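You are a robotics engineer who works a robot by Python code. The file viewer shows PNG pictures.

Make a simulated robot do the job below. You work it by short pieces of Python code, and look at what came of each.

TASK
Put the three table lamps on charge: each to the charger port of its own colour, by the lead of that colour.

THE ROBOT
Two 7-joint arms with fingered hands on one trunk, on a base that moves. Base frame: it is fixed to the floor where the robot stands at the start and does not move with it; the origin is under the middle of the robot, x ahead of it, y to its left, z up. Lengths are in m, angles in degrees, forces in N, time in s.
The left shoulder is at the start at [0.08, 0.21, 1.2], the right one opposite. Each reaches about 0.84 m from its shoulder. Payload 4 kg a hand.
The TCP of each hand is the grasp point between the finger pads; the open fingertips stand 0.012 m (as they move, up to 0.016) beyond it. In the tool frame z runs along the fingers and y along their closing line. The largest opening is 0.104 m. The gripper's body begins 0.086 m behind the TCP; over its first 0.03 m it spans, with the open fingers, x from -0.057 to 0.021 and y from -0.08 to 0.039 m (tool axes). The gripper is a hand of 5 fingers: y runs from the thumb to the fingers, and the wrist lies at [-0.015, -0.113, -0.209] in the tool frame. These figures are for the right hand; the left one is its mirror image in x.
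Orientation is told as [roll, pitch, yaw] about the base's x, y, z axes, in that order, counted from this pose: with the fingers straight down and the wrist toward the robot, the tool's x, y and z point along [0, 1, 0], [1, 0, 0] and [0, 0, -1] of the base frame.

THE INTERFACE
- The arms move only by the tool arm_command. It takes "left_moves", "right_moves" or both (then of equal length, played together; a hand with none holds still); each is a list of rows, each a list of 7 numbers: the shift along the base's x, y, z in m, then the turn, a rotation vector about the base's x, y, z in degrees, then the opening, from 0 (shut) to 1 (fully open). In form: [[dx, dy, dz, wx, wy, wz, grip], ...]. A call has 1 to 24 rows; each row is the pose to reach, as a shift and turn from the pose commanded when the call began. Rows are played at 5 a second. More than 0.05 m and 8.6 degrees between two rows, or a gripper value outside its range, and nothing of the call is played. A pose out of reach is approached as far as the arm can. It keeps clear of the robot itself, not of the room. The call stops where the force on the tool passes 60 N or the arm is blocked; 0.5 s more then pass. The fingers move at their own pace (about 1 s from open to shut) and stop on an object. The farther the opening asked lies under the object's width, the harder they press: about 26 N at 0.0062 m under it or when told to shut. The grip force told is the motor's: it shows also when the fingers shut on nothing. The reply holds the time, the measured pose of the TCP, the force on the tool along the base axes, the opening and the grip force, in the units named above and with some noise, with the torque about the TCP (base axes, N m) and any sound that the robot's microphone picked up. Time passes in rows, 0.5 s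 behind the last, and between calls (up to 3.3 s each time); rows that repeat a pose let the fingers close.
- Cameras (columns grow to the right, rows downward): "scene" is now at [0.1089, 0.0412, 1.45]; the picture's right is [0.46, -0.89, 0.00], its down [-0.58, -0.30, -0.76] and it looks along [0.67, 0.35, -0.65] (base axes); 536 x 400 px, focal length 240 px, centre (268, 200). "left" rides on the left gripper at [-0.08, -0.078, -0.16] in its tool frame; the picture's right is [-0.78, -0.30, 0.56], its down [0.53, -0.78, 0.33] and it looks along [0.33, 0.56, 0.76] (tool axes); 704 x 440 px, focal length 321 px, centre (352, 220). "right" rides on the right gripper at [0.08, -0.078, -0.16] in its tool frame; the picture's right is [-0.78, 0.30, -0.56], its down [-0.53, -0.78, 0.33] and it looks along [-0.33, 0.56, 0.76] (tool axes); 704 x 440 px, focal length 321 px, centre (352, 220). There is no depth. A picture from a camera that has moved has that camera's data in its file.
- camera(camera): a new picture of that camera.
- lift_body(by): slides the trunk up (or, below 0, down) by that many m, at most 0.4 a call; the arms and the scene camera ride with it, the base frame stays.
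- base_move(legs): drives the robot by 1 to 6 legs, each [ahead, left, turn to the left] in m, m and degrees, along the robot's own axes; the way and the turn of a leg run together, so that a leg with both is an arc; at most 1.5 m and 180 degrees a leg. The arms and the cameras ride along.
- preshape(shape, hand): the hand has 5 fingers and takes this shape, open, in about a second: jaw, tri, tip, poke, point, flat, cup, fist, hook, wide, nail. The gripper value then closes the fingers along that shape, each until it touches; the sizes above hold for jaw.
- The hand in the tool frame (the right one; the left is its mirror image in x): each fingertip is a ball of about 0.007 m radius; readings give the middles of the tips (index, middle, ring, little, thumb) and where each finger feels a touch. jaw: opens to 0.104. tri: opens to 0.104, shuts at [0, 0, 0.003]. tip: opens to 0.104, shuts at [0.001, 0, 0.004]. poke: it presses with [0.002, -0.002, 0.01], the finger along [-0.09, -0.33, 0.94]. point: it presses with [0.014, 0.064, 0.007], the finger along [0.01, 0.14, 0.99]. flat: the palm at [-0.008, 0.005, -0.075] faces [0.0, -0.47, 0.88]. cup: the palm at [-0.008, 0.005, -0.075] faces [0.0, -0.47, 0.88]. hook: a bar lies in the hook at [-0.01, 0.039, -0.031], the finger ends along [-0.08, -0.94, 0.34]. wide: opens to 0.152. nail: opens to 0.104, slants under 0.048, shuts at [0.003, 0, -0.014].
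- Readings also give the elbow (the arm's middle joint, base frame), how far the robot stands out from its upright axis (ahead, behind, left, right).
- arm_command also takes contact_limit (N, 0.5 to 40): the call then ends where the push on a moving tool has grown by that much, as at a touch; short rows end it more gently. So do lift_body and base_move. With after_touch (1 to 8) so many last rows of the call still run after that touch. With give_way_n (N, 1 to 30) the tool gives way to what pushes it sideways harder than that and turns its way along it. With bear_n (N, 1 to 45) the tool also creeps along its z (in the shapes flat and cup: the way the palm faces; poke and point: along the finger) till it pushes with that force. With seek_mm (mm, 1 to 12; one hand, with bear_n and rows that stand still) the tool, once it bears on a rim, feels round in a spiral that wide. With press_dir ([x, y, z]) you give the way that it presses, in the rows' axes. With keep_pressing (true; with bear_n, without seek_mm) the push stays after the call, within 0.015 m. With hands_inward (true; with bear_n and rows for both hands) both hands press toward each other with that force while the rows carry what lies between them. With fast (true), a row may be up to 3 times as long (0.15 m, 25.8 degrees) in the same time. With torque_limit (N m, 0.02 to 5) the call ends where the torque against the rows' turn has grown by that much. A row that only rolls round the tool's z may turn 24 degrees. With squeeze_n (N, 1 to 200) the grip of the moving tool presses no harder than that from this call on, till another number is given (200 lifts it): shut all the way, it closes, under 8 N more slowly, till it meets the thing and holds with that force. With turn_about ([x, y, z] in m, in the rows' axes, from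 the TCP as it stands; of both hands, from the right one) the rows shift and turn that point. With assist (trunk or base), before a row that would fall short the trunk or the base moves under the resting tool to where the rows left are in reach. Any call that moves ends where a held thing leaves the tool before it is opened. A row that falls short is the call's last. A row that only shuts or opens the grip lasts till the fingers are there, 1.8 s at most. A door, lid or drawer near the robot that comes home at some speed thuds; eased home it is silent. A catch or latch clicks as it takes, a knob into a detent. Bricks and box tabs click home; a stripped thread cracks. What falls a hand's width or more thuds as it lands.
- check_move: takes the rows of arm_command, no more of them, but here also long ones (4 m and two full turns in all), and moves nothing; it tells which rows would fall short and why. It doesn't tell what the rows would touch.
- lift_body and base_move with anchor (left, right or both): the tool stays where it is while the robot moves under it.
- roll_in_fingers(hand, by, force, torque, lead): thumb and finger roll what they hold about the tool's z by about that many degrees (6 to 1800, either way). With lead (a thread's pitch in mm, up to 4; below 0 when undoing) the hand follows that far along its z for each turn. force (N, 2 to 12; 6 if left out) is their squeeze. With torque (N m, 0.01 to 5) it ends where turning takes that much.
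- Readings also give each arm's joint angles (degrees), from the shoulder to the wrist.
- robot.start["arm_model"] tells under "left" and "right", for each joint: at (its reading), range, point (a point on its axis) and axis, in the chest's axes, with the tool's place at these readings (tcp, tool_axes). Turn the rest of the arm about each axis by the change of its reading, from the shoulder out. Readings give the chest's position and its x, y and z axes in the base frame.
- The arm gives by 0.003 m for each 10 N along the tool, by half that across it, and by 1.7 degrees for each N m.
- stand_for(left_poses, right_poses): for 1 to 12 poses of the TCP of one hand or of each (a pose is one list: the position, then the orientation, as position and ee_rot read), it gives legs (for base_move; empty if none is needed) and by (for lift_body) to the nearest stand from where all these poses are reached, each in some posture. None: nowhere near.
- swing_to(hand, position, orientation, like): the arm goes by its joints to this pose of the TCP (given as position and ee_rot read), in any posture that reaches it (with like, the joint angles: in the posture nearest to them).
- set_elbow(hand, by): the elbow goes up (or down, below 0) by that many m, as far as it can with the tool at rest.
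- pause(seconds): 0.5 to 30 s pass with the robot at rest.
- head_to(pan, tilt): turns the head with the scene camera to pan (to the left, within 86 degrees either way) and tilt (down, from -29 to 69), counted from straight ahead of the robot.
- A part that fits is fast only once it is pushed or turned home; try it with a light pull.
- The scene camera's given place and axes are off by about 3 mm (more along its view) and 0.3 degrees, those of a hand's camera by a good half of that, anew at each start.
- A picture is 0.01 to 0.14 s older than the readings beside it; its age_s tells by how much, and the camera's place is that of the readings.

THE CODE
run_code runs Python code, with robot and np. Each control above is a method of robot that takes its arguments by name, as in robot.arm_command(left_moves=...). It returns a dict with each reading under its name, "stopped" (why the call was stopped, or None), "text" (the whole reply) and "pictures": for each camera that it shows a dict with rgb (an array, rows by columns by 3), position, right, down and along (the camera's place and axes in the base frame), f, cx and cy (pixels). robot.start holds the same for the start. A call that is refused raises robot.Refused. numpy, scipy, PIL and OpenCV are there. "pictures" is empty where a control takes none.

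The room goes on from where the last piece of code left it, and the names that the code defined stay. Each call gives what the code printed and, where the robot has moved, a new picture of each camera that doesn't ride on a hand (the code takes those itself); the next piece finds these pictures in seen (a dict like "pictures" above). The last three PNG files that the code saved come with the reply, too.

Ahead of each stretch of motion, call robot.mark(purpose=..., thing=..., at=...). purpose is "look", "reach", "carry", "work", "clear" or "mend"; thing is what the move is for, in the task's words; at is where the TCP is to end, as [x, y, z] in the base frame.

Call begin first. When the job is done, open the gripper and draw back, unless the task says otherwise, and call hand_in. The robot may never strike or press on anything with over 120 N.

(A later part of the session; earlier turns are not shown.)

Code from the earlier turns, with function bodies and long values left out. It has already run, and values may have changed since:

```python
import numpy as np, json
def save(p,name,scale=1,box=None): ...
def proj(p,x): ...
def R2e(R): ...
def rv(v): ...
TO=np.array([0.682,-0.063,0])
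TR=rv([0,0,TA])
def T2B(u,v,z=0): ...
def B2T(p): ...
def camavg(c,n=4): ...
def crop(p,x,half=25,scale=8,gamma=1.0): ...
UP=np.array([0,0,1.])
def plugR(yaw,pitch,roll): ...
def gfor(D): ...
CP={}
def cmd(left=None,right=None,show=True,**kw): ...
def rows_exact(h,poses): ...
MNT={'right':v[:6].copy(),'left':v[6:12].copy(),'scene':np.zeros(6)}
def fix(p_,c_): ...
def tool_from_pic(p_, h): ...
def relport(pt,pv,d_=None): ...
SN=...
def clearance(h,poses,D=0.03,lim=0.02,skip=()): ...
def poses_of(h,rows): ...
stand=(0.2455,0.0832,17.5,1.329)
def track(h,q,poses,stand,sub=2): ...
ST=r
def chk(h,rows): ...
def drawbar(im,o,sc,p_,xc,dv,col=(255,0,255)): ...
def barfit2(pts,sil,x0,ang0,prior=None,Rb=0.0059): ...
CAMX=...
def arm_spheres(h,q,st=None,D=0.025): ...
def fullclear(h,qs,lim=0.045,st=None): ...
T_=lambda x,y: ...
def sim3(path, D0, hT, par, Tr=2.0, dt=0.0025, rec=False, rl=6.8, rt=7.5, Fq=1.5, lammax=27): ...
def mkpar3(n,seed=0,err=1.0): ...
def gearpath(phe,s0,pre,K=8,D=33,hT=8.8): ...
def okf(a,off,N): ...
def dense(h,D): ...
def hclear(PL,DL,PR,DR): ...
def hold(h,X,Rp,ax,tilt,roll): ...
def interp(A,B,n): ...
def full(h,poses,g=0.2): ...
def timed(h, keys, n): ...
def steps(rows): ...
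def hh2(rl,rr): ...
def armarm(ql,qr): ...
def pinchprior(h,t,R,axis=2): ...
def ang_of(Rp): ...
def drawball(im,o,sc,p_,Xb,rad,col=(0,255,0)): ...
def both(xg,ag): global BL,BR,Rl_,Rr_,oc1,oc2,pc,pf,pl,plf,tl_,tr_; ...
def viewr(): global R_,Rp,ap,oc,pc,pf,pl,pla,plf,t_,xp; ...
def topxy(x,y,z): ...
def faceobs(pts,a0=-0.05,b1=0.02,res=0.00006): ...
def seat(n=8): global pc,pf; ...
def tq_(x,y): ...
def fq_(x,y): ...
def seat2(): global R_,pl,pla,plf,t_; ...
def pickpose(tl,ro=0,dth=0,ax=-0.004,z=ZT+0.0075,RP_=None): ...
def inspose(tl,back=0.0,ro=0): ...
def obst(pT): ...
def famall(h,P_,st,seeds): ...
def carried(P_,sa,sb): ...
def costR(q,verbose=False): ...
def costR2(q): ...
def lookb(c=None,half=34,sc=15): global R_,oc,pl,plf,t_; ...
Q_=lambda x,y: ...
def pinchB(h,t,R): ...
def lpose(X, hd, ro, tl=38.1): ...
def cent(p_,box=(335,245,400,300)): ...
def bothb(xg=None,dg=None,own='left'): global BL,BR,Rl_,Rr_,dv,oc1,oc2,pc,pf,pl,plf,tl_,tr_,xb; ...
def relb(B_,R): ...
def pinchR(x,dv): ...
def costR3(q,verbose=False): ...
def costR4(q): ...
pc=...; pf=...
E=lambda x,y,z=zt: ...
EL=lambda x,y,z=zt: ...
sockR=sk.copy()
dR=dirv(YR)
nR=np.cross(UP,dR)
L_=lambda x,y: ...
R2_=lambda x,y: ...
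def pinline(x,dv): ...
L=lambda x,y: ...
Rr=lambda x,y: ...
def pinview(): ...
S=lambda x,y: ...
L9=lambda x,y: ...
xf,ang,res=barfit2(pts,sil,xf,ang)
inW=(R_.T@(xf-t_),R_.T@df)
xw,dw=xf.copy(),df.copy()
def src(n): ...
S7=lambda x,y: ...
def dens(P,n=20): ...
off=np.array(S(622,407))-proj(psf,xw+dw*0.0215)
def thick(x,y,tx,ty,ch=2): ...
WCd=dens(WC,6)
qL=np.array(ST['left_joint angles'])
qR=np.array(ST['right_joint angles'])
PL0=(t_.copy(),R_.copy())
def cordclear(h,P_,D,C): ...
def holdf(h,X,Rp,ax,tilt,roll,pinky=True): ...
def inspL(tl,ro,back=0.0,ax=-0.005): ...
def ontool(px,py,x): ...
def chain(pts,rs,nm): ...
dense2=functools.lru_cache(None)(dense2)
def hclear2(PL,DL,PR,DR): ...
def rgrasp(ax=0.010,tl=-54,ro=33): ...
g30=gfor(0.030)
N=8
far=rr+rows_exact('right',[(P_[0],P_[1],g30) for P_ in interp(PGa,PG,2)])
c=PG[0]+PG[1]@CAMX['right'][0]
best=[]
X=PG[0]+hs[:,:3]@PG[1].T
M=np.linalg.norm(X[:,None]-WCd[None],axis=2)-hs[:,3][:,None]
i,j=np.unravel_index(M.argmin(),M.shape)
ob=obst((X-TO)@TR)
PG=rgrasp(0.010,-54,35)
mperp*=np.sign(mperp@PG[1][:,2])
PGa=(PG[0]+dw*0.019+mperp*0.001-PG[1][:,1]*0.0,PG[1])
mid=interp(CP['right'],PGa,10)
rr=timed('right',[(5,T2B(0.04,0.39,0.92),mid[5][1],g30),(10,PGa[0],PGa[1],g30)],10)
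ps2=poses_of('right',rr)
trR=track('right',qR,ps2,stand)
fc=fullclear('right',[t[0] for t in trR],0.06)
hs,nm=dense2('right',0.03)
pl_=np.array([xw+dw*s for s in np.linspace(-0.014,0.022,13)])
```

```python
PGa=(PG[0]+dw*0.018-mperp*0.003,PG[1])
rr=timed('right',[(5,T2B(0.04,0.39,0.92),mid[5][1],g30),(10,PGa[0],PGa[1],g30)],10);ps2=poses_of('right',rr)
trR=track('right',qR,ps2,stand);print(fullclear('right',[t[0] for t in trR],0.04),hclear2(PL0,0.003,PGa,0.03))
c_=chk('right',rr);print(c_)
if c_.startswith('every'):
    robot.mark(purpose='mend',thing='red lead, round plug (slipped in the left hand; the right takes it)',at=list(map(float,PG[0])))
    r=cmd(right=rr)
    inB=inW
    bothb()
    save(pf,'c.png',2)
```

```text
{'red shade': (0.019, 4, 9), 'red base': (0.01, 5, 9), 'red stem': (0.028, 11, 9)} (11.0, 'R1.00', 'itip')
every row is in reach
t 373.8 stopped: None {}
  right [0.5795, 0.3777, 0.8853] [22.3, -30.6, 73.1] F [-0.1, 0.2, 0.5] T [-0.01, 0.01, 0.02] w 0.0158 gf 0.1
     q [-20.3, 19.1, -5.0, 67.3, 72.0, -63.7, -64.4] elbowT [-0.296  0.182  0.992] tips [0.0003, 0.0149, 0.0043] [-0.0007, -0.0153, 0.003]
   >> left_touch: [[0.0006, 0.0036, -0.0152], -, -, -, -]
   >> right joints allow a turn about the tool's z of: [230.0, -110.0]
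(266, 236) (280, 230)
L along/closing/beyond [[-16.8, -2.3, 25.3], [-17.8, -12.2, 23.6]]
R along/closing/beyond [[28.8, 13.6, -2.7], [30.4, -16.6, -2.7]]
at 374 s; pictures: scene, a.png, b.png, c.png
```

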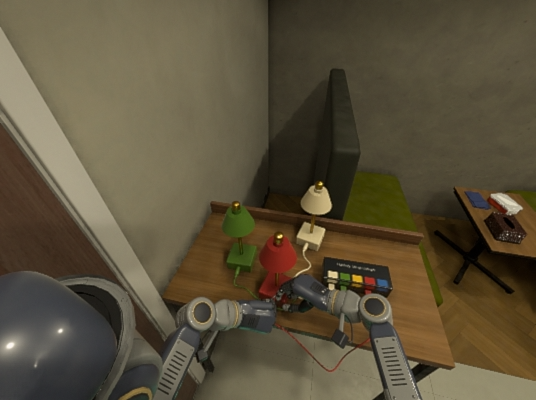

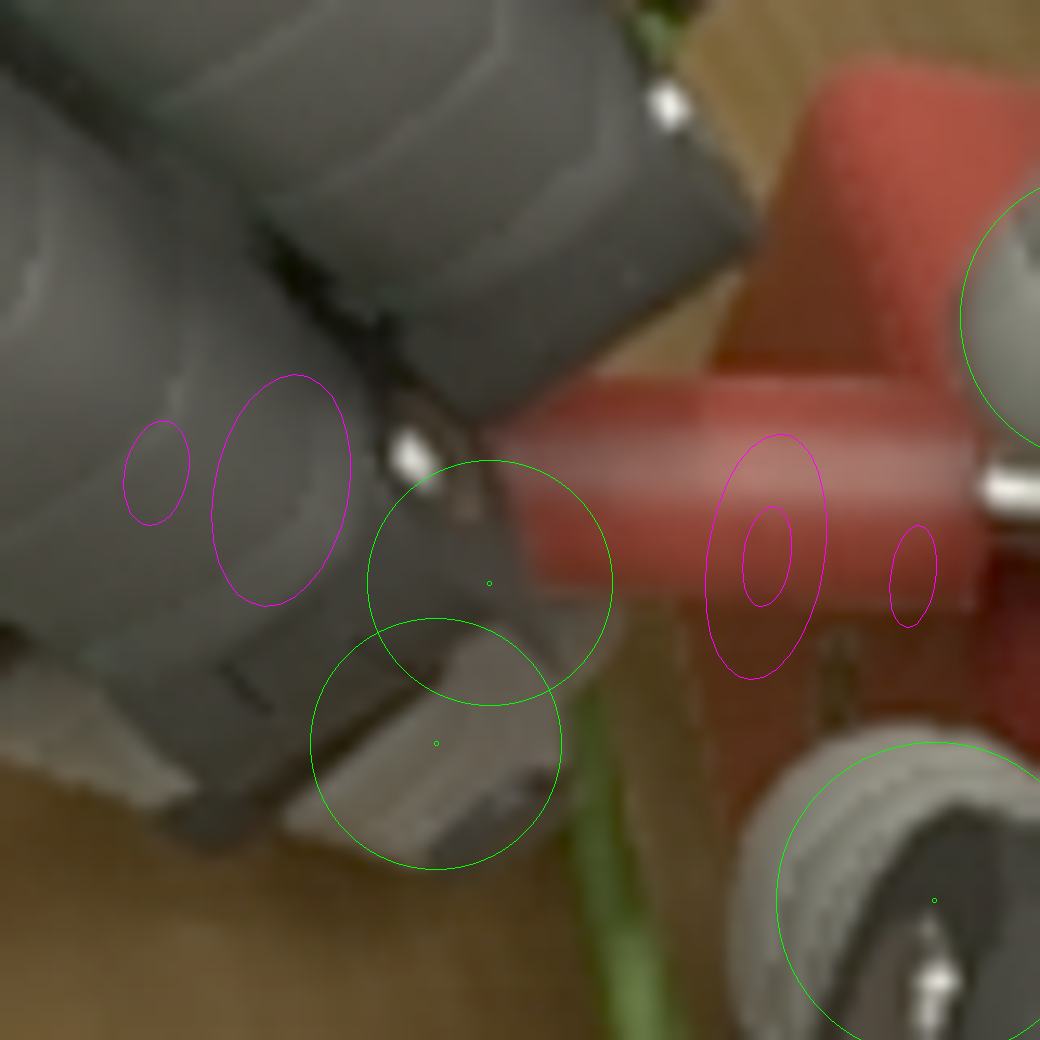

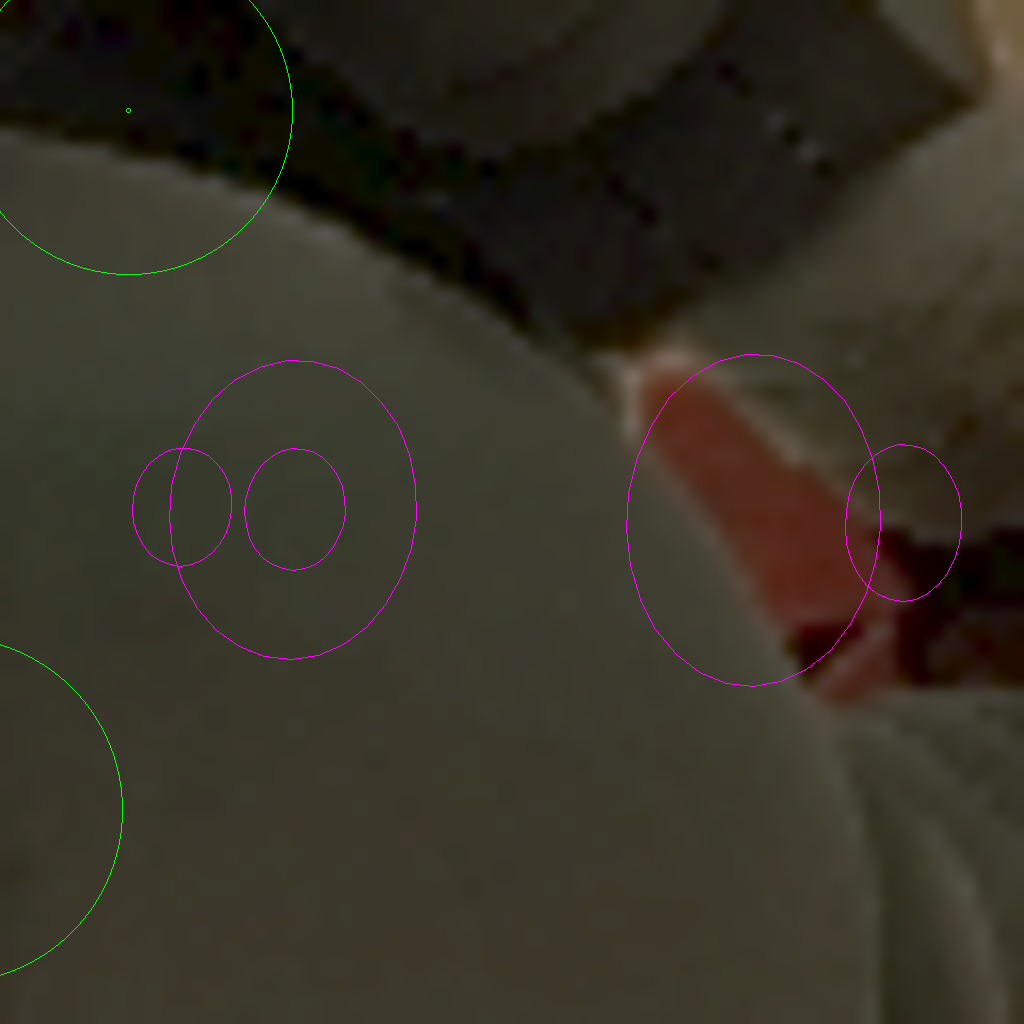

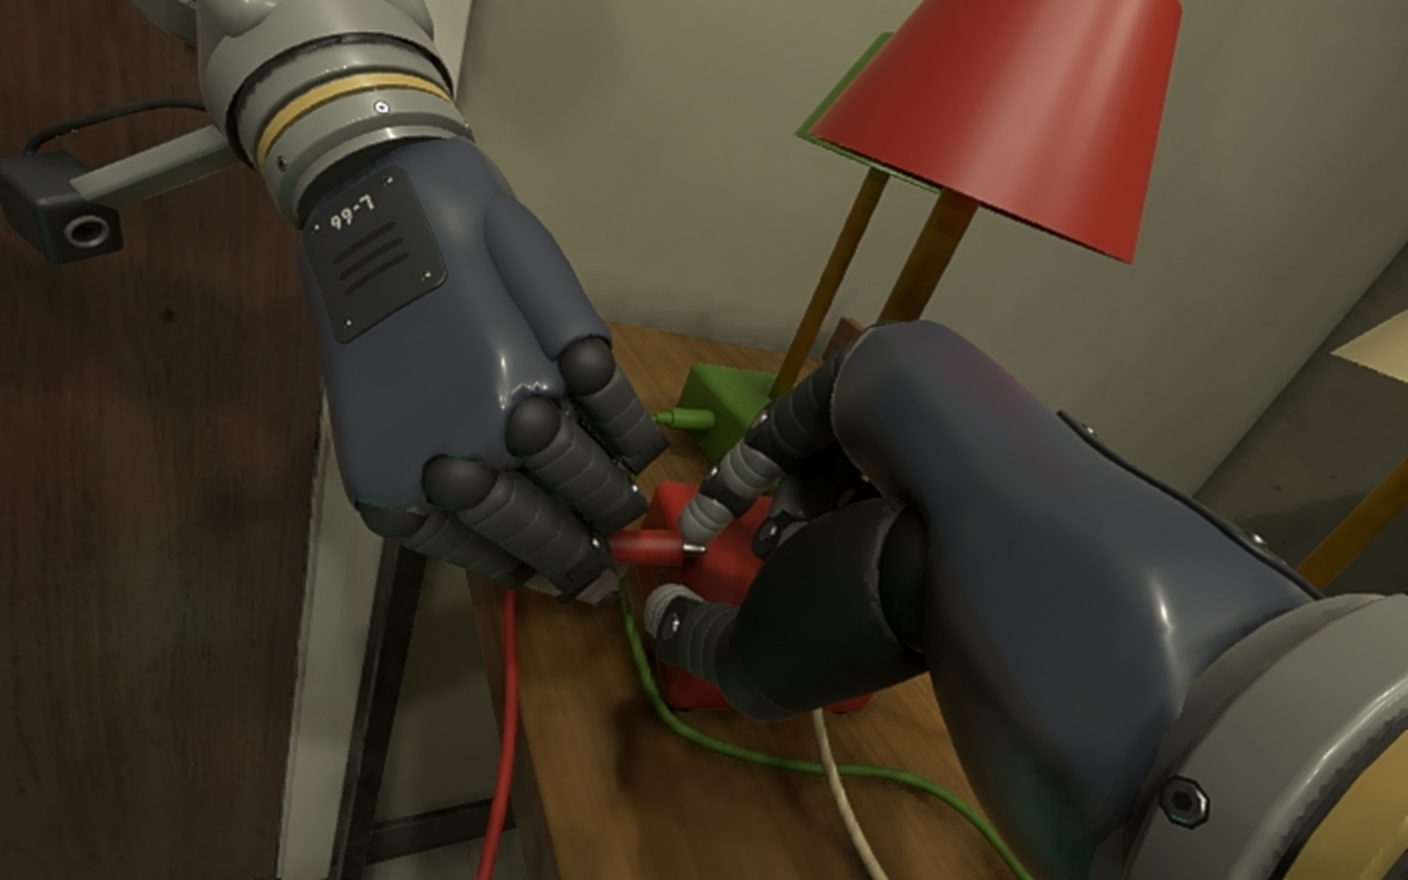

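```python
oldr=pc
pc=camavg('right',6);pf=fix(pc,'right');pl=camavg('left',6);plf=fix(pl,'left')
print(np.abs(oldr['rgb'][255:295,300:360].astype(float)-pc['rgb'][255:295,300:360]).mean())
i1,oc1=crop(pf,(328,278),36,15,0.55);i2,oc2=crop(plf,(350,265),45,12,0.42);print(oc1,oc2);i1.save('a.png');i2.save('b.png')
ps_=camavg('scene',6);psf=fix(ps_,'scene') if 'scene' in MNT else ps_;i3,oc3=crop(psf,(280,303),25,20,0.6);i3.save('c.png');print(oc3)
```

```text
1.0258333333333334
(292, 242) (305, 220)
(255, 278)
at 374 s; pictures: a.png, b.png, c.png
```

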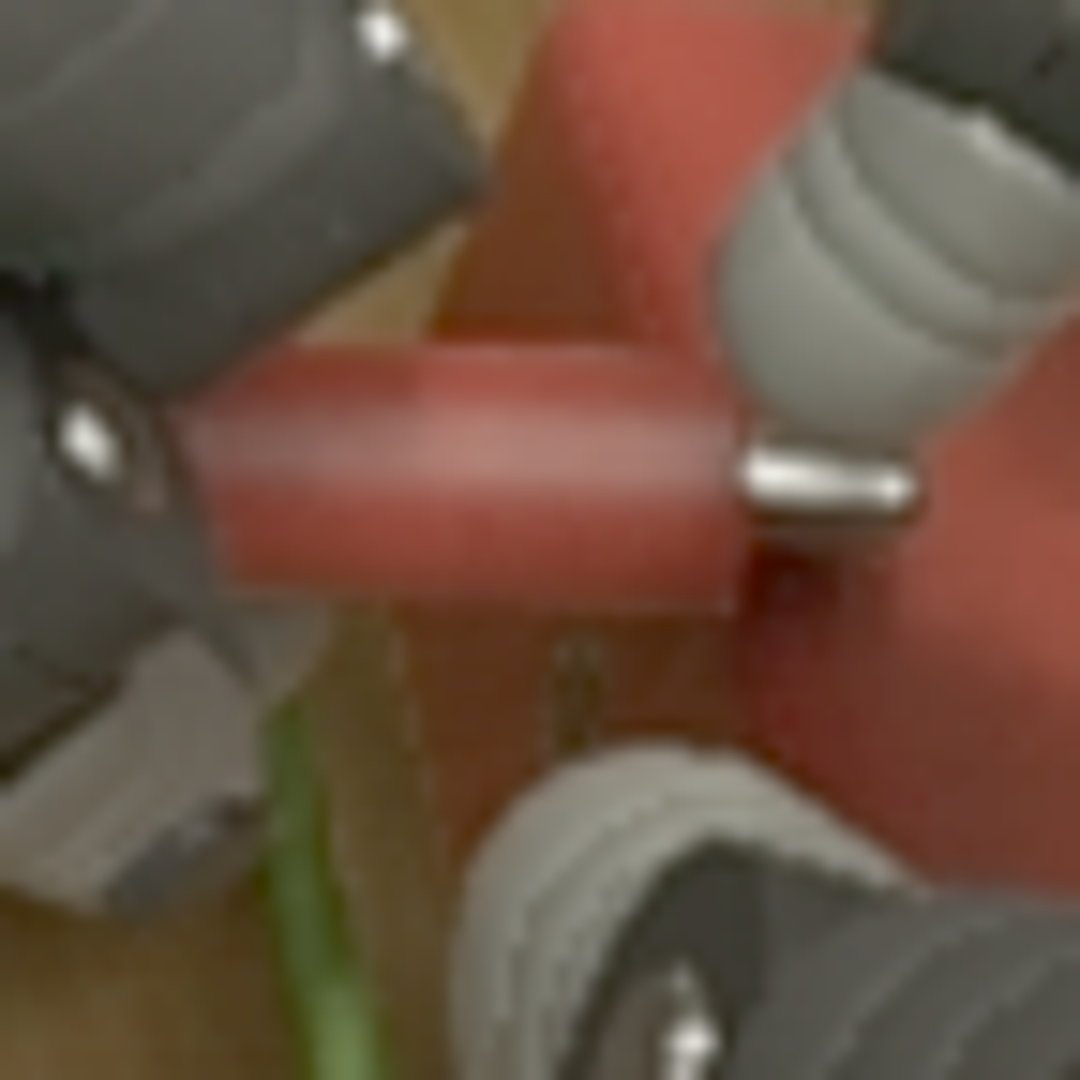

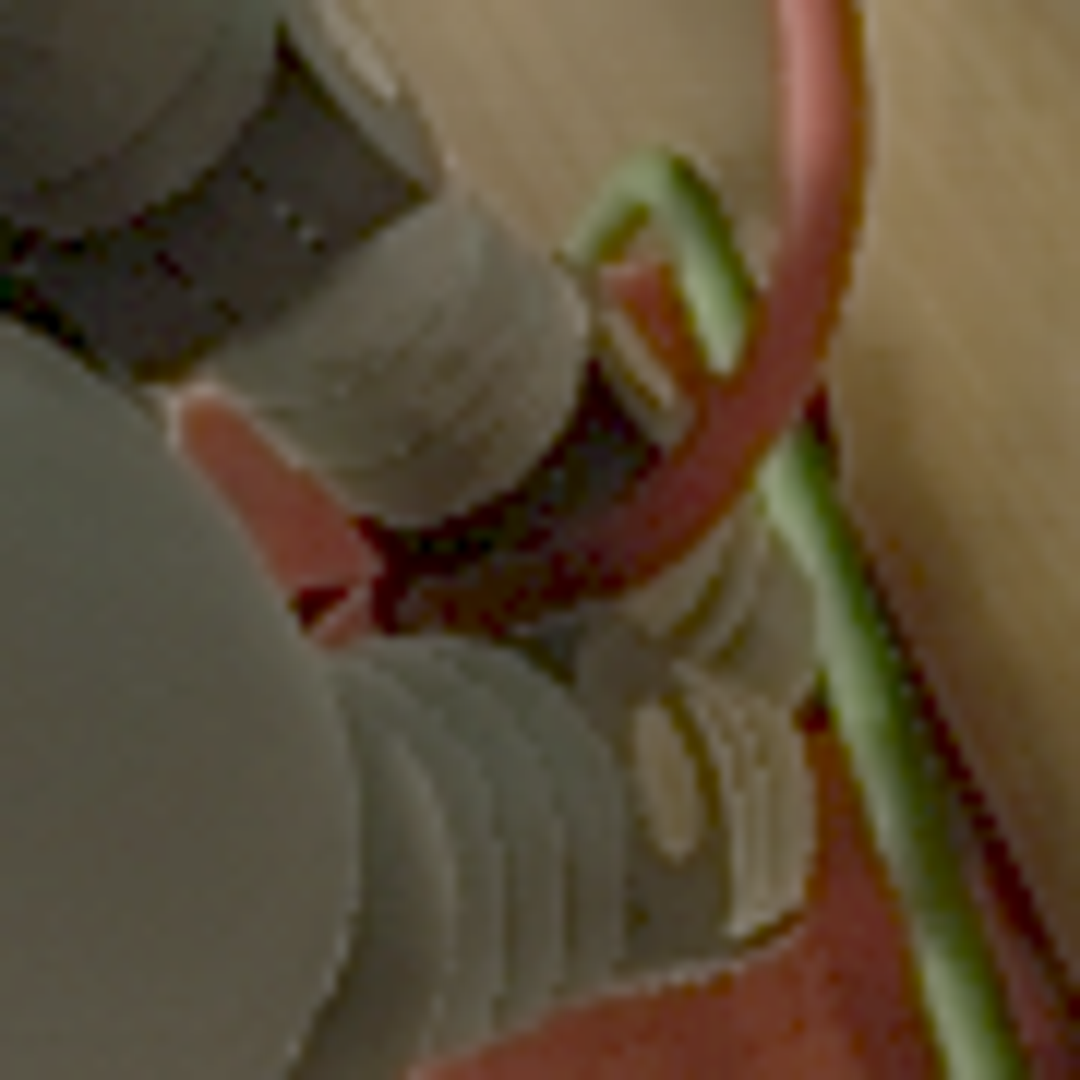

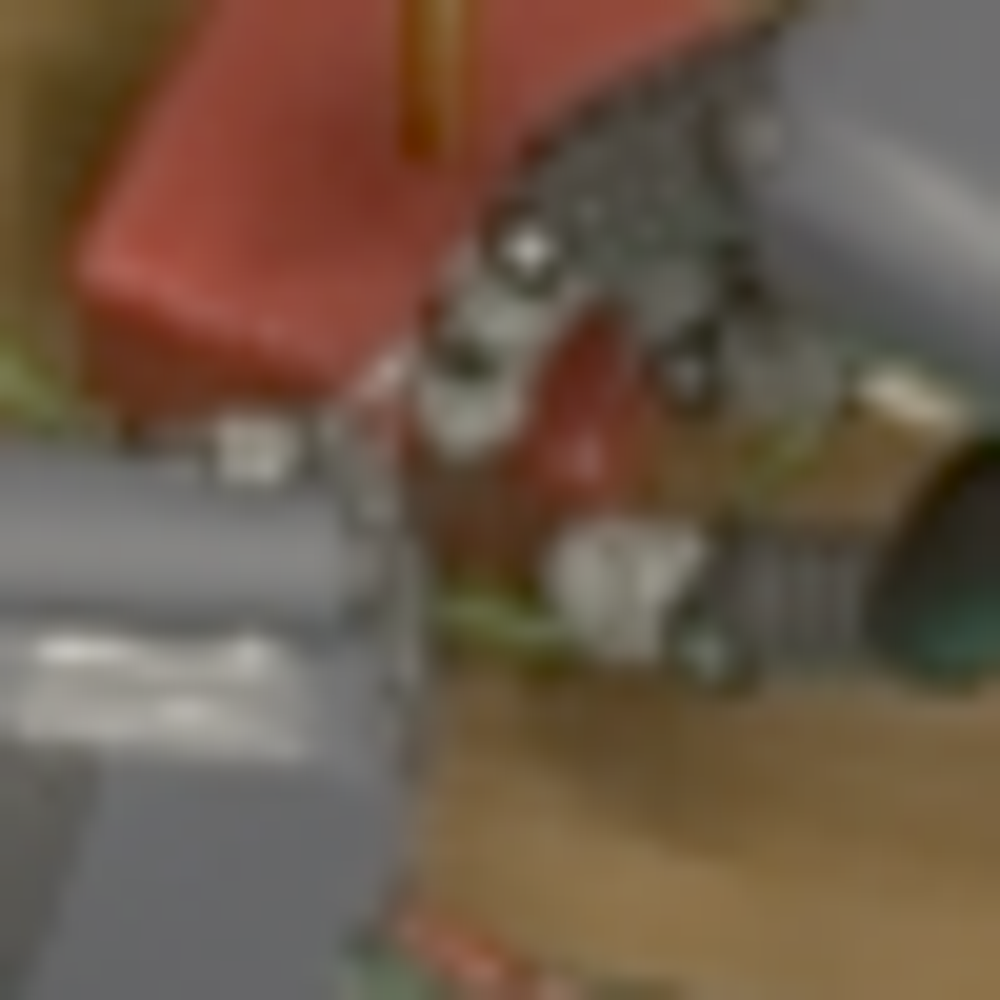

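```python
A_=lambda x,y:(oc1[0]+x/15,oc1[1]+y/15);B_=lambda x,y:(oc2[0]+x/12,oc2[1]+y/12);C_=lambda x,y:np.array((oc3[0]+x/20,oc3[1]+y/20))-off
tl_,Rl_=tool_from_pic(pl,'left');tr_,Rr_=tool_from_pic(pc,'right')
pts=[(pf,0.0143,A_(738,482)),(pf,0.0226,A_(918,492)),(psf,0.021,C_(395,368))]
sil=[(pf,A_(*a)) for a in((310,345),(480,345),(690,352),(245,590),(500,603),(725,612))]
for x0_,a0 in ((xw+dR*0.012-UP*0.01,[-10,15]),):
    xf,ang2,res=barfit2(pts,sil,x0_,a0,prior=lambda x,d:(proj(plf,x[:3]-d*0.0223)-np.array(B_(470,600)))*0.25)
    df=plugR(ang2[0],ang2[1],0)[:,0]
    print(ang2,res,'centre',relport(xf,sockR,dR),'front',relport(xf+df*0.0143,sockR,dR),'tip',relport(xf+df*0.0226,sockR,dR))
    print('in tool: rear',Rl_.T@(xf-df*0.0143-tl_),'boot end',Rl_.T@(xf-df*0.0223-tl_),Rl_.T@df)
print(ST['left_fingertips'],ST['left_width'],ST['left_grip_force'])
i1,oc1=crop(pf,(328,278),36,15,0.55);i2,oc2=crop(plf,(350,265),45,12,0.42);i3,oc3=crop(psf,(280,303),25,20,0.6)
drawbar(i1,oc1,15,pf,xf,df).save('a.png');drawbar(i2,oc2,12,plf,xf,df).save('b.png');drawbar(i3,np.array(oc3)-off,20,psf,xf,df)
for k in(0,4): drawball(i3,np.array(oc3)-off,20,psf,tr_+Rr_@np.array(ST['right_fingertips'][k]),0.007)
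i3.save('c.png')
```

```text
[-3.19908533 14.0543611 ] [-0.   0.  -0.5 -0.3  1.  -1.1 -0.1  0.3  0.2 -0.4  0.   0.2 -0.7  1. ] centre [-13.2   -5.    18.27] front [ 0.46 -7.4  21.75] tip [ 8.39 -8.8  23.76]
in tool: rear [ 0.00823993  0.00085821 -0.01028126] boot end [ 0.00167915 -0.00023578 -0.01472642] [0.82009708 0.13674815 0.55564442]
[[-0.0019, 0.0042, 0.0034], [0.0084, -0.002, -0.0573], [0.0251, -0.0058, -0.0649], [0.0359, -0.0066, -0.0705], [0.0029, -0.0046, 0.0028]] 0.0001 5.9
at 374 s; pictures: a.png, b.png, c.png
```

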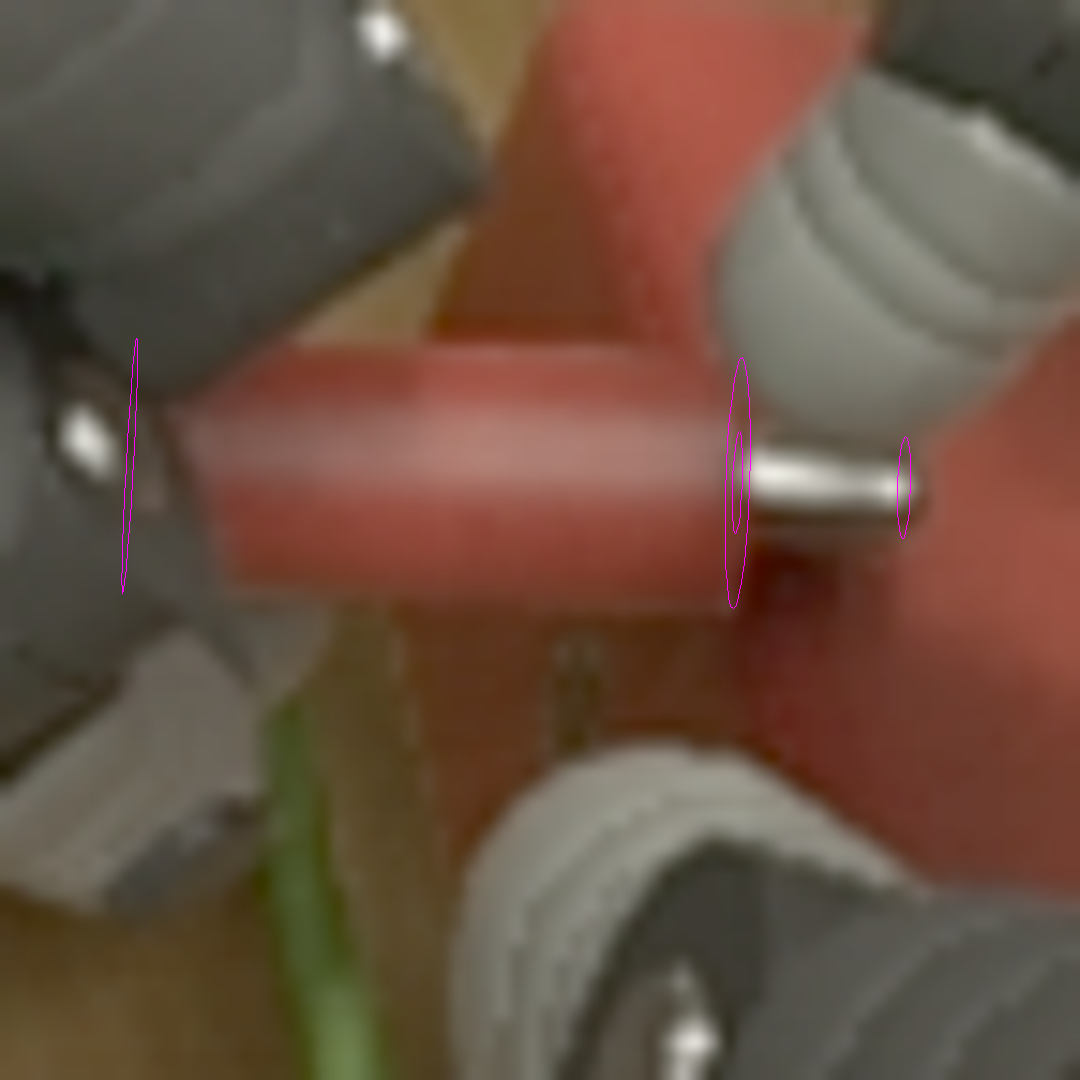

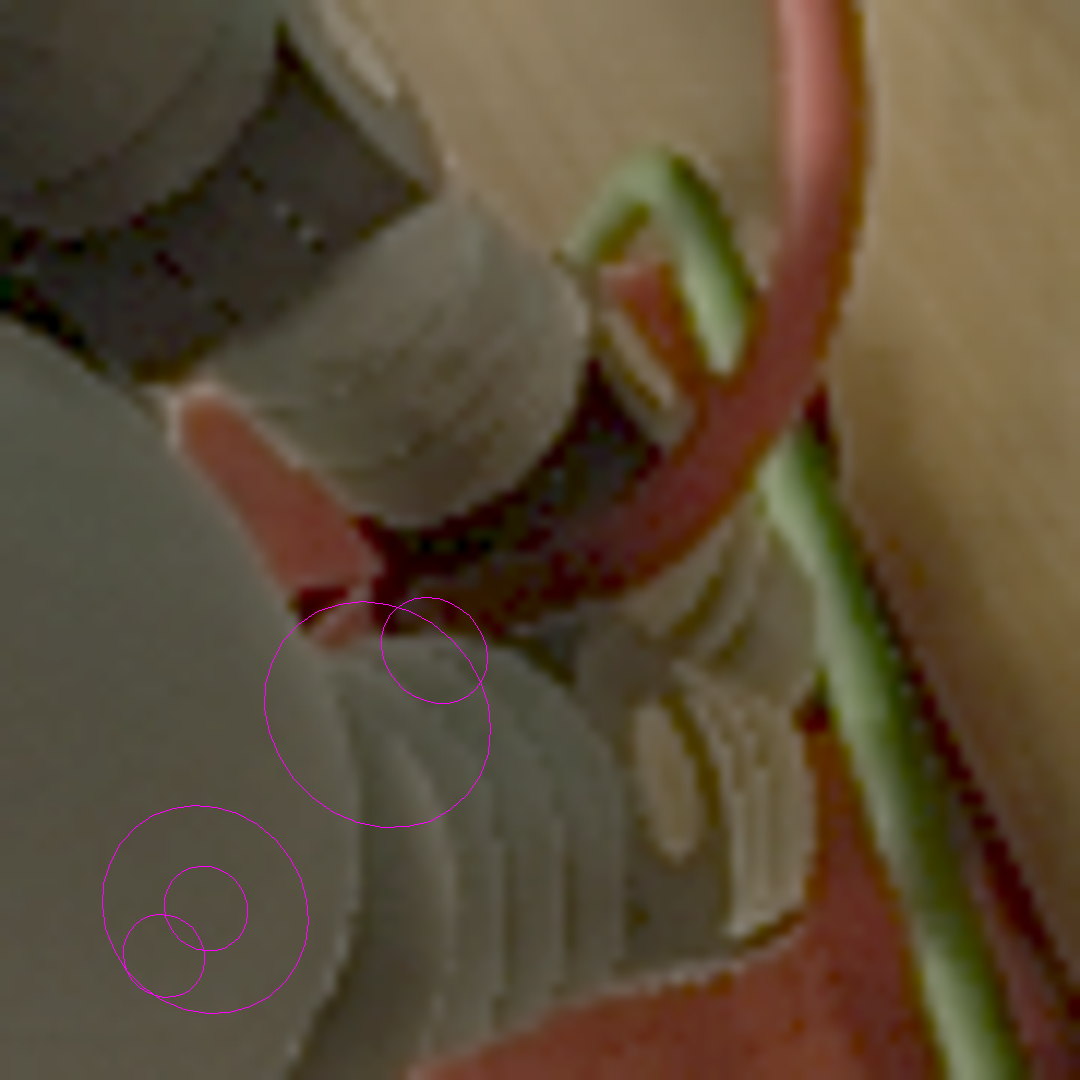

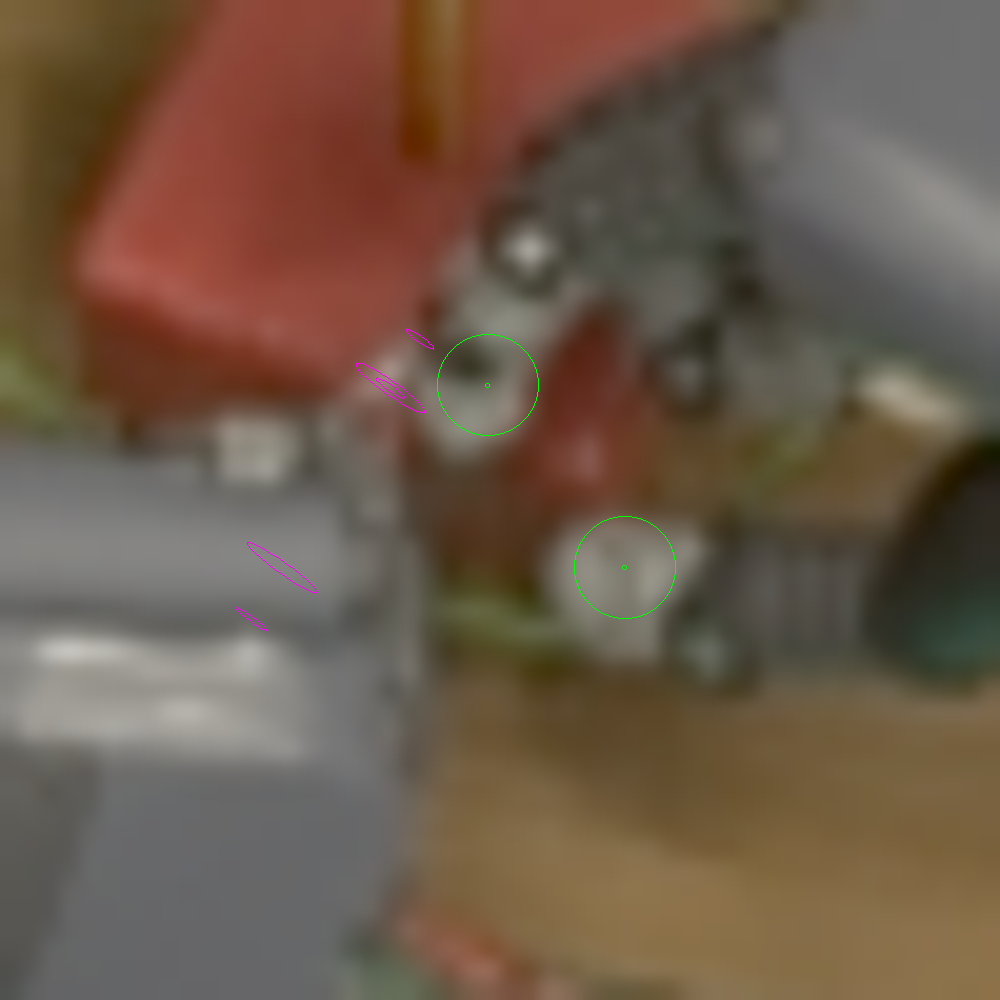

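```python
xw,dw,ang=xf.copy(),df.copy(),ang2.copy();inB=inW=(Rl_.T@(xw-tl_),Rl_.T@dw);PL0=(tl_.copy(),Rl_.copy());Rpw=plugR(ang[0],ang[1],0)
qR=np.array(ST['right_joint angles']);qL=np.array(ST['left_joint angles'])
print('right balls rel sock',[relport(tr_+Rr_@np.array(ST['right_fingertips'][k]),sockR,dR) for k in(0,4)])
def envc(h,P_,D):
    hs,nm=dense2(h,D);X=P_[0]+hs[:,:3]@P_[1].T;ob=obst((X-TO)@TR);b={k:((v_-hs[:,3]).min(),nm[(v_-hs[:,3]).argmin()]) for k,v_ in ob.items()};k=min(b,key=lambda k:b[k][0]);return float(round(b[k][0]*1e3,1)),k,b[k][1]
for ax in (0.0,0.003,0.006):
  print('ax',ax,'rolls',list(range(15,91,15)))
  for tl in (-50,-40,-30,-20,-10,0,10):
    row=[]
    for ro in range(15,91,15):
        P_=holdf('right',xw,Rpw,ax,tl,ro)
        c1=hclear2(PL0,0.008,P_,0.029);e=envc('right',P_,0.029)
        row.append('%4.0f %-5s/%3.0f %s %-5s'%(c1[0],c1[1][:5],e[0],e[1][-4:],e[2][:5]))
    print('%3d'%tl,' '.join(row))
```

```text
right balls rel sock [array([ -5.79, -24.52,  47.05]), array([-15.15, -49.26,  32.4 ])]
ax 0.0 rolls [15, 30, 45, 60, 75, 90]
-50    5 itip-/-13 stem M0.00    3 itip-/-14 stem R0.50    2 itip-/-16 rger wrist    0 itip /-54 rger wrist   -1 itip /-63 rger wrist   -2 itip /-61 able wrist
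-40    5 itip-/-14 stem R0.25    3 itip-/ -7 stem R0.50    2 itip-/-10 base tIP-t    0 itip /-20 rger wrist   -1 itip /-44 able wrist   -2 itip /-55 able wrist
-30    5 itip-/-13 stem MCP      3 itip-/ -3 base tIP      2 itip-/ -8 base tIP-t    0 itip /-11 base tIP-t   -2 itip /-45 able wrist   -2 itip /-56 able neck 
-20    5 itip-/ -2 stem L0.50    3 itip-/  0 base tIP     -2 L1.00/ -3 base tIP-t   -4 L1.00/ -6 base tIP-t   -2 R1.00/-48 able wrist   -3 R1.00/-50 able neck 
-10    3 R1.00/  6 base ttip-   -1 L1.75/  4 base ttip-   -7 L1.00/  1 base tIP     -9 L1.00/ -2 base tIP-t   -6 R1.00/-54 able wrist   -6 R1.00/-43 able neck 
  0   -2 L1.00/  5 base itip    -7 L2.00/  5 base ttip   -12 L1.25/  4 base ttip   -14 L1.00/  2 base tIP    -10 R1.00/-34 able wrist   -9 R1.00/-48 able flang
 10  -12 MCP  /  5 base itip   -16 MCP  /  5 base ttip   -20 L0.25/  4 base ttip   -16 L0.75/  3 base ttip   -14 R1.00/-10 able thena  -12 R1.00/-28 able thena
ax 0.003 rolls [15, 30, 45, 60, 75, 90]
-50    8 itip-/-11 stem iMCP     6 itip-/-13 stem R0.75    4 itip-/-16 rger wrist    3 itip /-57 rger wrist    2 itip /-64 rger wrist    1 itip /-61 able wrist
-40    7 itip-/-14 stem MCP      6 itip-/ -8 stem R0.50    4 itip-/-12 base tIP      3 itip /-22 rger wrist    2 itip /-43 able wrist    1 itip /-56 able wrist
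-30    7 itip-/-13 stem MCP      6 itip-/ -5 base tIP      4 itip-/ -9 base tIP      3 itip /-11 base tIP      1 itip /-44 able wrist    1 itip /-56 able neck 
-20    7 itip-/ -3 stem L0.75    6 itip-/ -2 base tIP      0 L1.00/ -6 base tIP-t   -1 L1.00/ -8 base tIP-t    1 R1.00/-48 able wrist   -0 R1.00/-51 able neck 
-10    5 R1.00/  3 base ttip-    2 L1.50/  1 base ttip-   -5 L1.00/ -2 base tIP     -6 L1.00/ -4 base tIP-t   -3 R1.00/-53 able wrist   -3 R1.00/-44 able neck 
  0    1 L1.00/  3 base itip    -4 L2.00/  2 base ttip   -10 L1.25/  1 base ttip   -12 L1.00/ -0 base tIP     -7 R1.00/-37 able wrist   -6 R1.00/-48 able flang
 10  -11 MCP  /  3 base itip   -16 MCP  /  2 base ttip   -18 L0.50/  1 base ttip   -16 L1.00/  0 base ttip   -11 R1.00/ -9 able thena  -10 R1.00/-30 able tbase
ax 0.006 rolls [15, 30, 45, 60, 75, 90]
-50   10 itip-/-14 stem iMCP     9 itip-/-15 stem R0.75    7 itip /-16 rger wrist    6 itip /-59 rger wrist    4 itip /-65 rger wrist    4 itip /-62 able wrist
-40   10 itip-/-16 stem MCP      9 itip-/-10 stem R0.75    7 itip /-15 base tIP      6 itip /-25 rger wrist    4 itip /-42 able wrist    4 itip /-56 able wrist
-30   10 itip-/-13 stem R0.00    9 itip-/ -7 base ttip-    7 itip /-12 base tIP      5 itip /-14 base tIP      4 itip /-44 able wrist    4 itip /-55 able neck 
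-20   10 itip-/ -5 stem MCP      8 itip-/ -4 base ttip-    3 L1.00/ -8 base tIP      2 L1.00/-10 base tIP      3 R1.00/-47 able wrist    2 R1.00/-51 able neck 
-10    7 R1.00/ -0 base ttip     4 L1.50/ -2 base ttip-   -2 L1.00/ -5 base tIP     -4 L1.00/ -7 base tIP     -0 R1.00/-52 able wrist   -0 R1.00/-44 able neck 
  0    3 L2.00/ -0 base ttip    -2 L1.75/ -1 base ttip    -7 L1.00/ -2 base ttip    -9 L1.00/ -3 base tIP     -4 R1.00/-40 able wrist   -4 R1.00/-47 able flang
 10  -10 MCP  /  0 base ttip   -14 MCP  / -1 base ttip   -15 L0.50/ -2 base ttip   -14 L1.00/ -3 base ttip    -8 R1.00/-10 able neck    -8 R1.00/-33 able tbase
at 374 s; pictures: none, as the robot has not moved
```

```python
def envall(h,P_,D):
    hs,nm=dense2(h,D);X=P_[0]+hs[:,:3]@P_[1].T;ob=obst((X-TO)@TR);return {k:(float(round((v_-hs[:,3]).min()*1e3,1)),nm[(v_-hs[:,3]).argmin()]) for k,v_ in ob.items() if (v_-hs[:,3]).min()<0.03}
o_l=[]
for ax in (0.001,0.002,0.003,0.004):
  for tl in (-20,-16,-12,-8,-4):
    for ro in (-10,-5,0,5,10,15,20,25):
        P_=holdf('right',xw,Rpw,ax,tl,ro)
        c1=hclear2(PL0,0.008,P_,0.029);e=envall('right',P_,0.029)
        sc=min(c1[0],e['red base'][0]+2,e.get('red stem',(30,))[0]-2,e.get('red shade',(30,))[0]-5)
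        o_l.append((sc,ax,tl,ro,c1,e))
for o in sorted(o_l,key=lambda o:-o[0])[:14]:
    P_=holdf('right',xw,Rpw,*o[1:4]);tr=track('right',qR,interp(CP['right'],P_,6),stand)[-1];print(o,R2e(P_[1]).round(),tr[0],tr[2],armarm(qL,tr[0]))
```

```text
(4.4, 0.001, -12, 20, (5.0, 'itip-iDIP', 'ttip'), {'red shade': (14.7, 'palm'), 'red stem': (6.4, 'L1.00'), 'red base': (3.8, 'ttip-tIP'), 'table': (29.5, 'ttip')}) [ -3. -19.  92.] [-26.  23. -13.  70.  52. -57. -65.] 0.0 0.007
(4.1, 0.002, -12, 25, (4.3, 'L2.00', 'iPIP'), {'red shade': (19.9, 'palm'), 'red stem': (8.5, 'L1.00'), 'red base': (2.1, 'ttip-tIP'), 'table': (28.6, 'ttip')}) [ -3. -24.  93.] [-25.  21. -11.  68.  59. -57. -73.] 0.0 -0.004
(4.1, 0.003, -8, 20, (4.1, 'L2.00', 'iPIP-i'), {'red shade': (13.3, 'palm'), 'red stem': (8.4, 'L1.00'), 'red base': (2.4, 'ttip-tIP'), 'table': (30.0, 'ttip')}) [ -7. -19.  92.] [-26.  21. -13.  72.  49. -54. -65.] 0.0 0.008
(3.9000000000000004, 0.001, -16, 25, (4.7, 'itip-iDIP', 'ttip'), {'red shade': (21.3, 'palm'), 'red stem': (5.9, 'L1.00'), 'red base': (2.0, 'ttip-tIP'), 'table': (28.3, 'ttip')}) [  1. -24.  93.] [-24.  24. -11.  65.  62. -60. -73.] 0.0003 0.006
(3.8, 0.002, -12, 20, (6.0, 'itip-iDIP', 'ttip'), {'red shade': (14.4, 'palm'), 'red stem': (5.8, 'L1.00'), 'red base': (2.9, 'ttip-tIP'), 'table': (29.7, 'ttip')}) [ -3. -19.  92.] [-26.  23. -13.  69.  52. -57. -65.] 0.0 0.001
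(3.6999999999999993, 0.003, -8, 15, (4.2, 'R1.00', 'tIP-t'), {'red shade': (8.7, 'palm'), 'red stem': (5.9, 'L1.00'), 'red base': (2.7, 'itip')}) [ -7. -15.  91.] [-27.  23. -15.  73.  42. -56. -57.] 0.0 0.008
(3.6, 0.002, -8, 15, (3.6, 'R1.00', 'tIP-t'), {'red shade': (9.0, 'palm'), 'red stem': (6.6, 'L1.00'), 'red base': (3.6, 'itip')}) [ -7. -15.  91.] [-27.  22. -15.  73.  42. -56. -57.] 0.0 0.001
(3.4, 0.001, -12, 25, (3.4, 'L2.00', 'iPIP'), {'red shade': (20.2, 'palm'), 'red stem': (9.1, 'L1.00'), 'red base': (3.0, 'ttip-tIP'), 'table': (28.3, 'ttip')}) [ -3. -24.  93.] [-25.  21. -11.  68.  59. -56. -73.] 0.0 -0.001
(3.4, 0.004, -8, 20, (5.0, 'L2.00', 'iPIP-i'), {'red shade': (12.9, 'palm'), 'red stem': (7.7, 'L1.00'), 'red base': (1.4, 'ttip-tIP')}) [ -7. -19.  92.] [-26.  21. -13.  72.  50. -54. -65.] 0.0 0.008
(3.3, 0.002, -8, 20, (3.3, 'L2.00', 'iPIP-i'), {'red shade': (13.6, 'palm'), 'red stem': (9.1, 'L1.00'), 'red base': (3.4, 'ttip-tIP'), 'table': (29.7, 'ttip')}) [ -7. -19.  92.] [-26.  21. -13.  72.  49. -54. -65.] 0.0 0.008
(3.2, 0.002, -16, 25, (5.5, 'itip-iDIP', 'ttip'), {'red shade': (21.0, 'palm'), 'red stem': (5.4, 'L1.00'), 'red base': (1.2, 'ttip-tIP'), 'table': (28.6, 'ttip')}) [  1. -24.  93.] [-24.  24. -11.  65.  62. -60. -73.] 0.0003 0.006
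(3.2, 0.003, -12, 25, (5.1, 'L1.75', 'iDIP-iPIP'), {'red shade': (19.6, 'palm'), 'red stem': (7.9, 'L1.00'), 'red base': (1.2, 'ttip-tIP'), 'table': (28.8, 'ttip')}) [ -3. -24.  93.] [-25.  22. -11.  68.  59. -57. -73.] 0.0 0.005
(3.0999999999999996, 0.003, -12, 20, (6.9, 'itip-iDIP', 'ttip'), {'red shade': (14.1, 'palm'), 'red stem': (5.1, 'L1.00'), 'red base': (1.9, 'ttip-tIP'), 'table': (30.0, 'ttip')}) [ -3. -19.  92.] [-26.  23. -13.  69.  52. -57. -65.] 0.0 0.001
(3.0999999999999996, 0.004, -8, 15, (4.9, 'R1.00', 'tIP-t'), {'red shade': (8.4, 'palm'), 'red stem': (5.1, 'L1.00'), 'red base': (1.8, 'ttip')}) [ -7. -15.  91.] [-27.  23. -15.  73.  43. -56. -57.] 0.0 0.006
at 374 s; pictures: none, as the robot has not moved
```

```python
tipsL=tl_+Rl_@np.array([0.0005,0,0.003])
def leftlean(dt,dro,dy=0,fw=0.0015):
    Rr=rv(UP*dy)@rv(dR*dro)@rv(-nR*dt);return (tipsL+Rr@(tl_-tipsL)+dR*fw,Rr@Rl_)
print(R2e(leftlean(15,0)[1]),R2e(Rl_))
def aa(ql,qr):
    a,ra=arm_spheres('left',ql)[:2];b,rb=arm_spheres('right',qr)[:2];M=np.linalg.norm(a[:,None]-b[None],axis=2)-ra[:,None]-rb[None];i,j=np.unravel_index(M.argmin(),M.shape);N_=SN+['fa']*7+['ua']*4;return float(round(M.min()*1e3)),N_[i],N_[j]
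for dt,dro in ((0,0),(12,-10),(20,-10),(12,-25),(20,-25),(28,-20)):
    PLn=leftlean(dt,dro);trl=track('left',qL,interp(PL0,PLn,5),stand)[-1];print('LEFT',dt,dro,trl[0],trl[2],envall('left',PLn,0.008),fullclear('left',[trl[0]],0.04))
    for tl in (0,10,20,30):
        row=[]
        for ro in (10,20,30,40):
            P_=holdf('right',xw,Rpw,0.0,tl,ro);c1=hclear2(PLn,0.008,P_,0.029);e=envc('right',P_,0.029)
            row.append('%4.0f %-5s %-5s/%3.0f %s'%(c1[0],c1[1][:5],c1[2][:5],e[0],e[1][-4:]))
        print('   %3d'%tl,' '.join(row))
```

```text
[ 64.01678052   4.39979991 -82.81394883] [ 48.97278268   4.34950332 -83.9680731 ]
LEFT 0 0 [  -8.  -22.   23.  105.   60.  -58. -138.] 0.0003 {'red base': (12.9, 'itip'), 'table': (15.4, 'itip')} {'red base': (0.012, 0, 0), 'table': (0.012, 0, 0)}
     0   -4 L1.00 M2.75/  5 base   -4 L2.00 iPIP-/  5 base   -8 L2.00 iPIP /  5 base  -11 L1.50 iDIP-/  4 base
    10  -13 MCP   palm /  5 base  -13 palm  iMCP /  6 base  -17 MCP   iMCP /  5 base  -20 MCP   i-iMC/  4 base
    20  -18 palm  palm /  5 base  -24 palm  iMCP /  6 base  -18 palm  iMCP /  5 base  -19 L0.50 M0.50/  4 base
    30  -20 palm  palm /  5 base  -26 palm  MCP  /  6 base  -18 palm  MCP  /  5 base  -16 R1.00 M1.75/  4 base
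LEFT 12 -10 [  -4.  -25.   23.   96.   88.  -55. -165.] 0.0 {'red base': (12.6, 'itip'), 'table': (14.9, 'ttip')} {'red base': (0.009, 0, 0), 'table': (0.014, 5, 0)}
     0    5 itip- ttip /  5 base    4 itip- ttip /  5 base    1 L1.00 iDIP-/  5 base   -2 L1.00 iDIP-/  4 base
    10    1 L2.00 iPIP-/  5 base   -2 L1.75 iPIP-/  6 base   -5 L1.25 iPIP-/  5 base   -8 L1.00 iPIP /  4 base
    20  -10 MCP   palm /  5 base  -10 MCP   iMCP /  6 base  -17 MCP   iMCP /  5 base  -15 L0.75 iPIP-/  4 base
    30  -16 MCP   palm /  5 base  -15 palm  iMCP /  6 base  -18 MCP   iMCP /  5 base  -21 MCP   iMCP /  4 base
LEFT 20 -10 [   1.  -26.   19.   92.   98.  -55. -172.] 0.0317 {'red base': (12.4, 'itip'), 'table': (14.9, 'ttip')} {'red base': (0.013, 0, 0), 'table': (0.008, 5, 0)}
     0    6 itip- ttip /  5 base    4 itip- ttip /  5 base    3 itip- ttip /  5 base    1 itip- ttip /  4 base
    10    6 itip- ttip /  5 base    4 itip- ttip /  6 base    2 L1.00 iPIP-/  5 base   -0 L1.00 iPIP /  4 base
    20   -1 MCP   palm /  5 base   -0 L1.75 iPIP-/  6 base   -4 L1.25 iPIP-/  5 base   -7 L1.00 iPIP-/  4 base
    30  -15 MCP   palm /  5 base   -7 MCP   palm /  6 base  -17 MCP   iMCP /  5 base  -17 L0.25 i-iMC/  4 base
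LEFT 12 -25 [  -1.  -21.   26.   87.  100.  -67. -166.] 0.0002 {'red base': (12.6, 'itip'), 'table': (13.9, 'ttip')} {'red base': (0.009, 0, 0), 'table': (0.015, 5, 0)}
     0    3 L1.00 iPIP-/  5 base    1 L1.00 iPIP /  5 base    0 L1.00 iDIP-/  5 base    0 R1.00 iDIP-/  4 base
    10   -3 L1.00 iPIP-/  5 base   -6 L1.00 iPIP /  6 base   -6 L1.00 iPIP /  5 base   -4 R1.00 iDIP-/  4 base
    20  -12 MCP   iMCP /  5 base  -12 L0.50 i    /  6 base  -13 L1.00 iPIP /  5 base   -7 L1.00 iDIP-/  4 base
    30  -17 MCP   iMCP /  5 base  -20 L0.25 i-iMC/  6 base  -19 L0.75 iPIP-/  5 base  -13 R0.25 i    /  4 base
LEFT 20 -25 [   5.  -22.   20.   83.  107.  -67. -172.] 0.0258 {'red base': (12.4, 'itip'), 'table': (13.8, 'tIP')} {'red base': (0.014, 0, 0), 'table': (0.007, 5, 0)}
     0    5 itip- ttip /  5 base    3 itip- ttip /  5 base    2 itip- ttip /  5 base    1 itip- ttip /  4 base
    10    5 itip- ttip /  5 base    2 L1.00 iPIP-/  6 base    2 L1.00 iPIP /  5 base    1 itip- ttip /  4 base
    20   -1 L1.25 iPIP-/  5 base   -5 L1.00 iPIP-/  6 base   -5 L1.00 iPIP /  5 base   -3 L1.00 iPIP /  4 base
    30   -9 MCP   iMCP /  5 base  -15 MCP   iMCP /  6 base  -12 L0.75 iPIP-/  5 base  -10 L1.00 iPIP /  4 base
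LEFT 28 -20 [  11.  -24.   15.   83.  111.  -65. -172.] 0.0716 {'red base': (12.3, 'itip'), 'table': (12.5, 'tIP-t')} {'red base': (0.017, 0, 0), 'table': (0.006, 6, 0)}
     0    5 itip- ttip /  5 base    4 itip- ttip /  5 base    2 itip- ttip /  5 base    1 itip- ttip /  4 base
    10    5 itip- ttip /  5 base    4 itip- ttip /  6 base    2 itip- ttip /  5 base    1 itip- ttip /  4 base
    20    5 itip- ttip /  5 base    4 itip- ttip /  6 base    2 L1.00 iPIP-/  5 base    1 itip- ttip /  4 base
    30   -2 MCP   palm /  5 base   -2 L1.25 iPIP-/  6 base   -5 L1.00 iPIP-/  5 base   -6 L1.00 iPIP-/  4 base
at 374 s; pictures: none, as the robot has not moved
```

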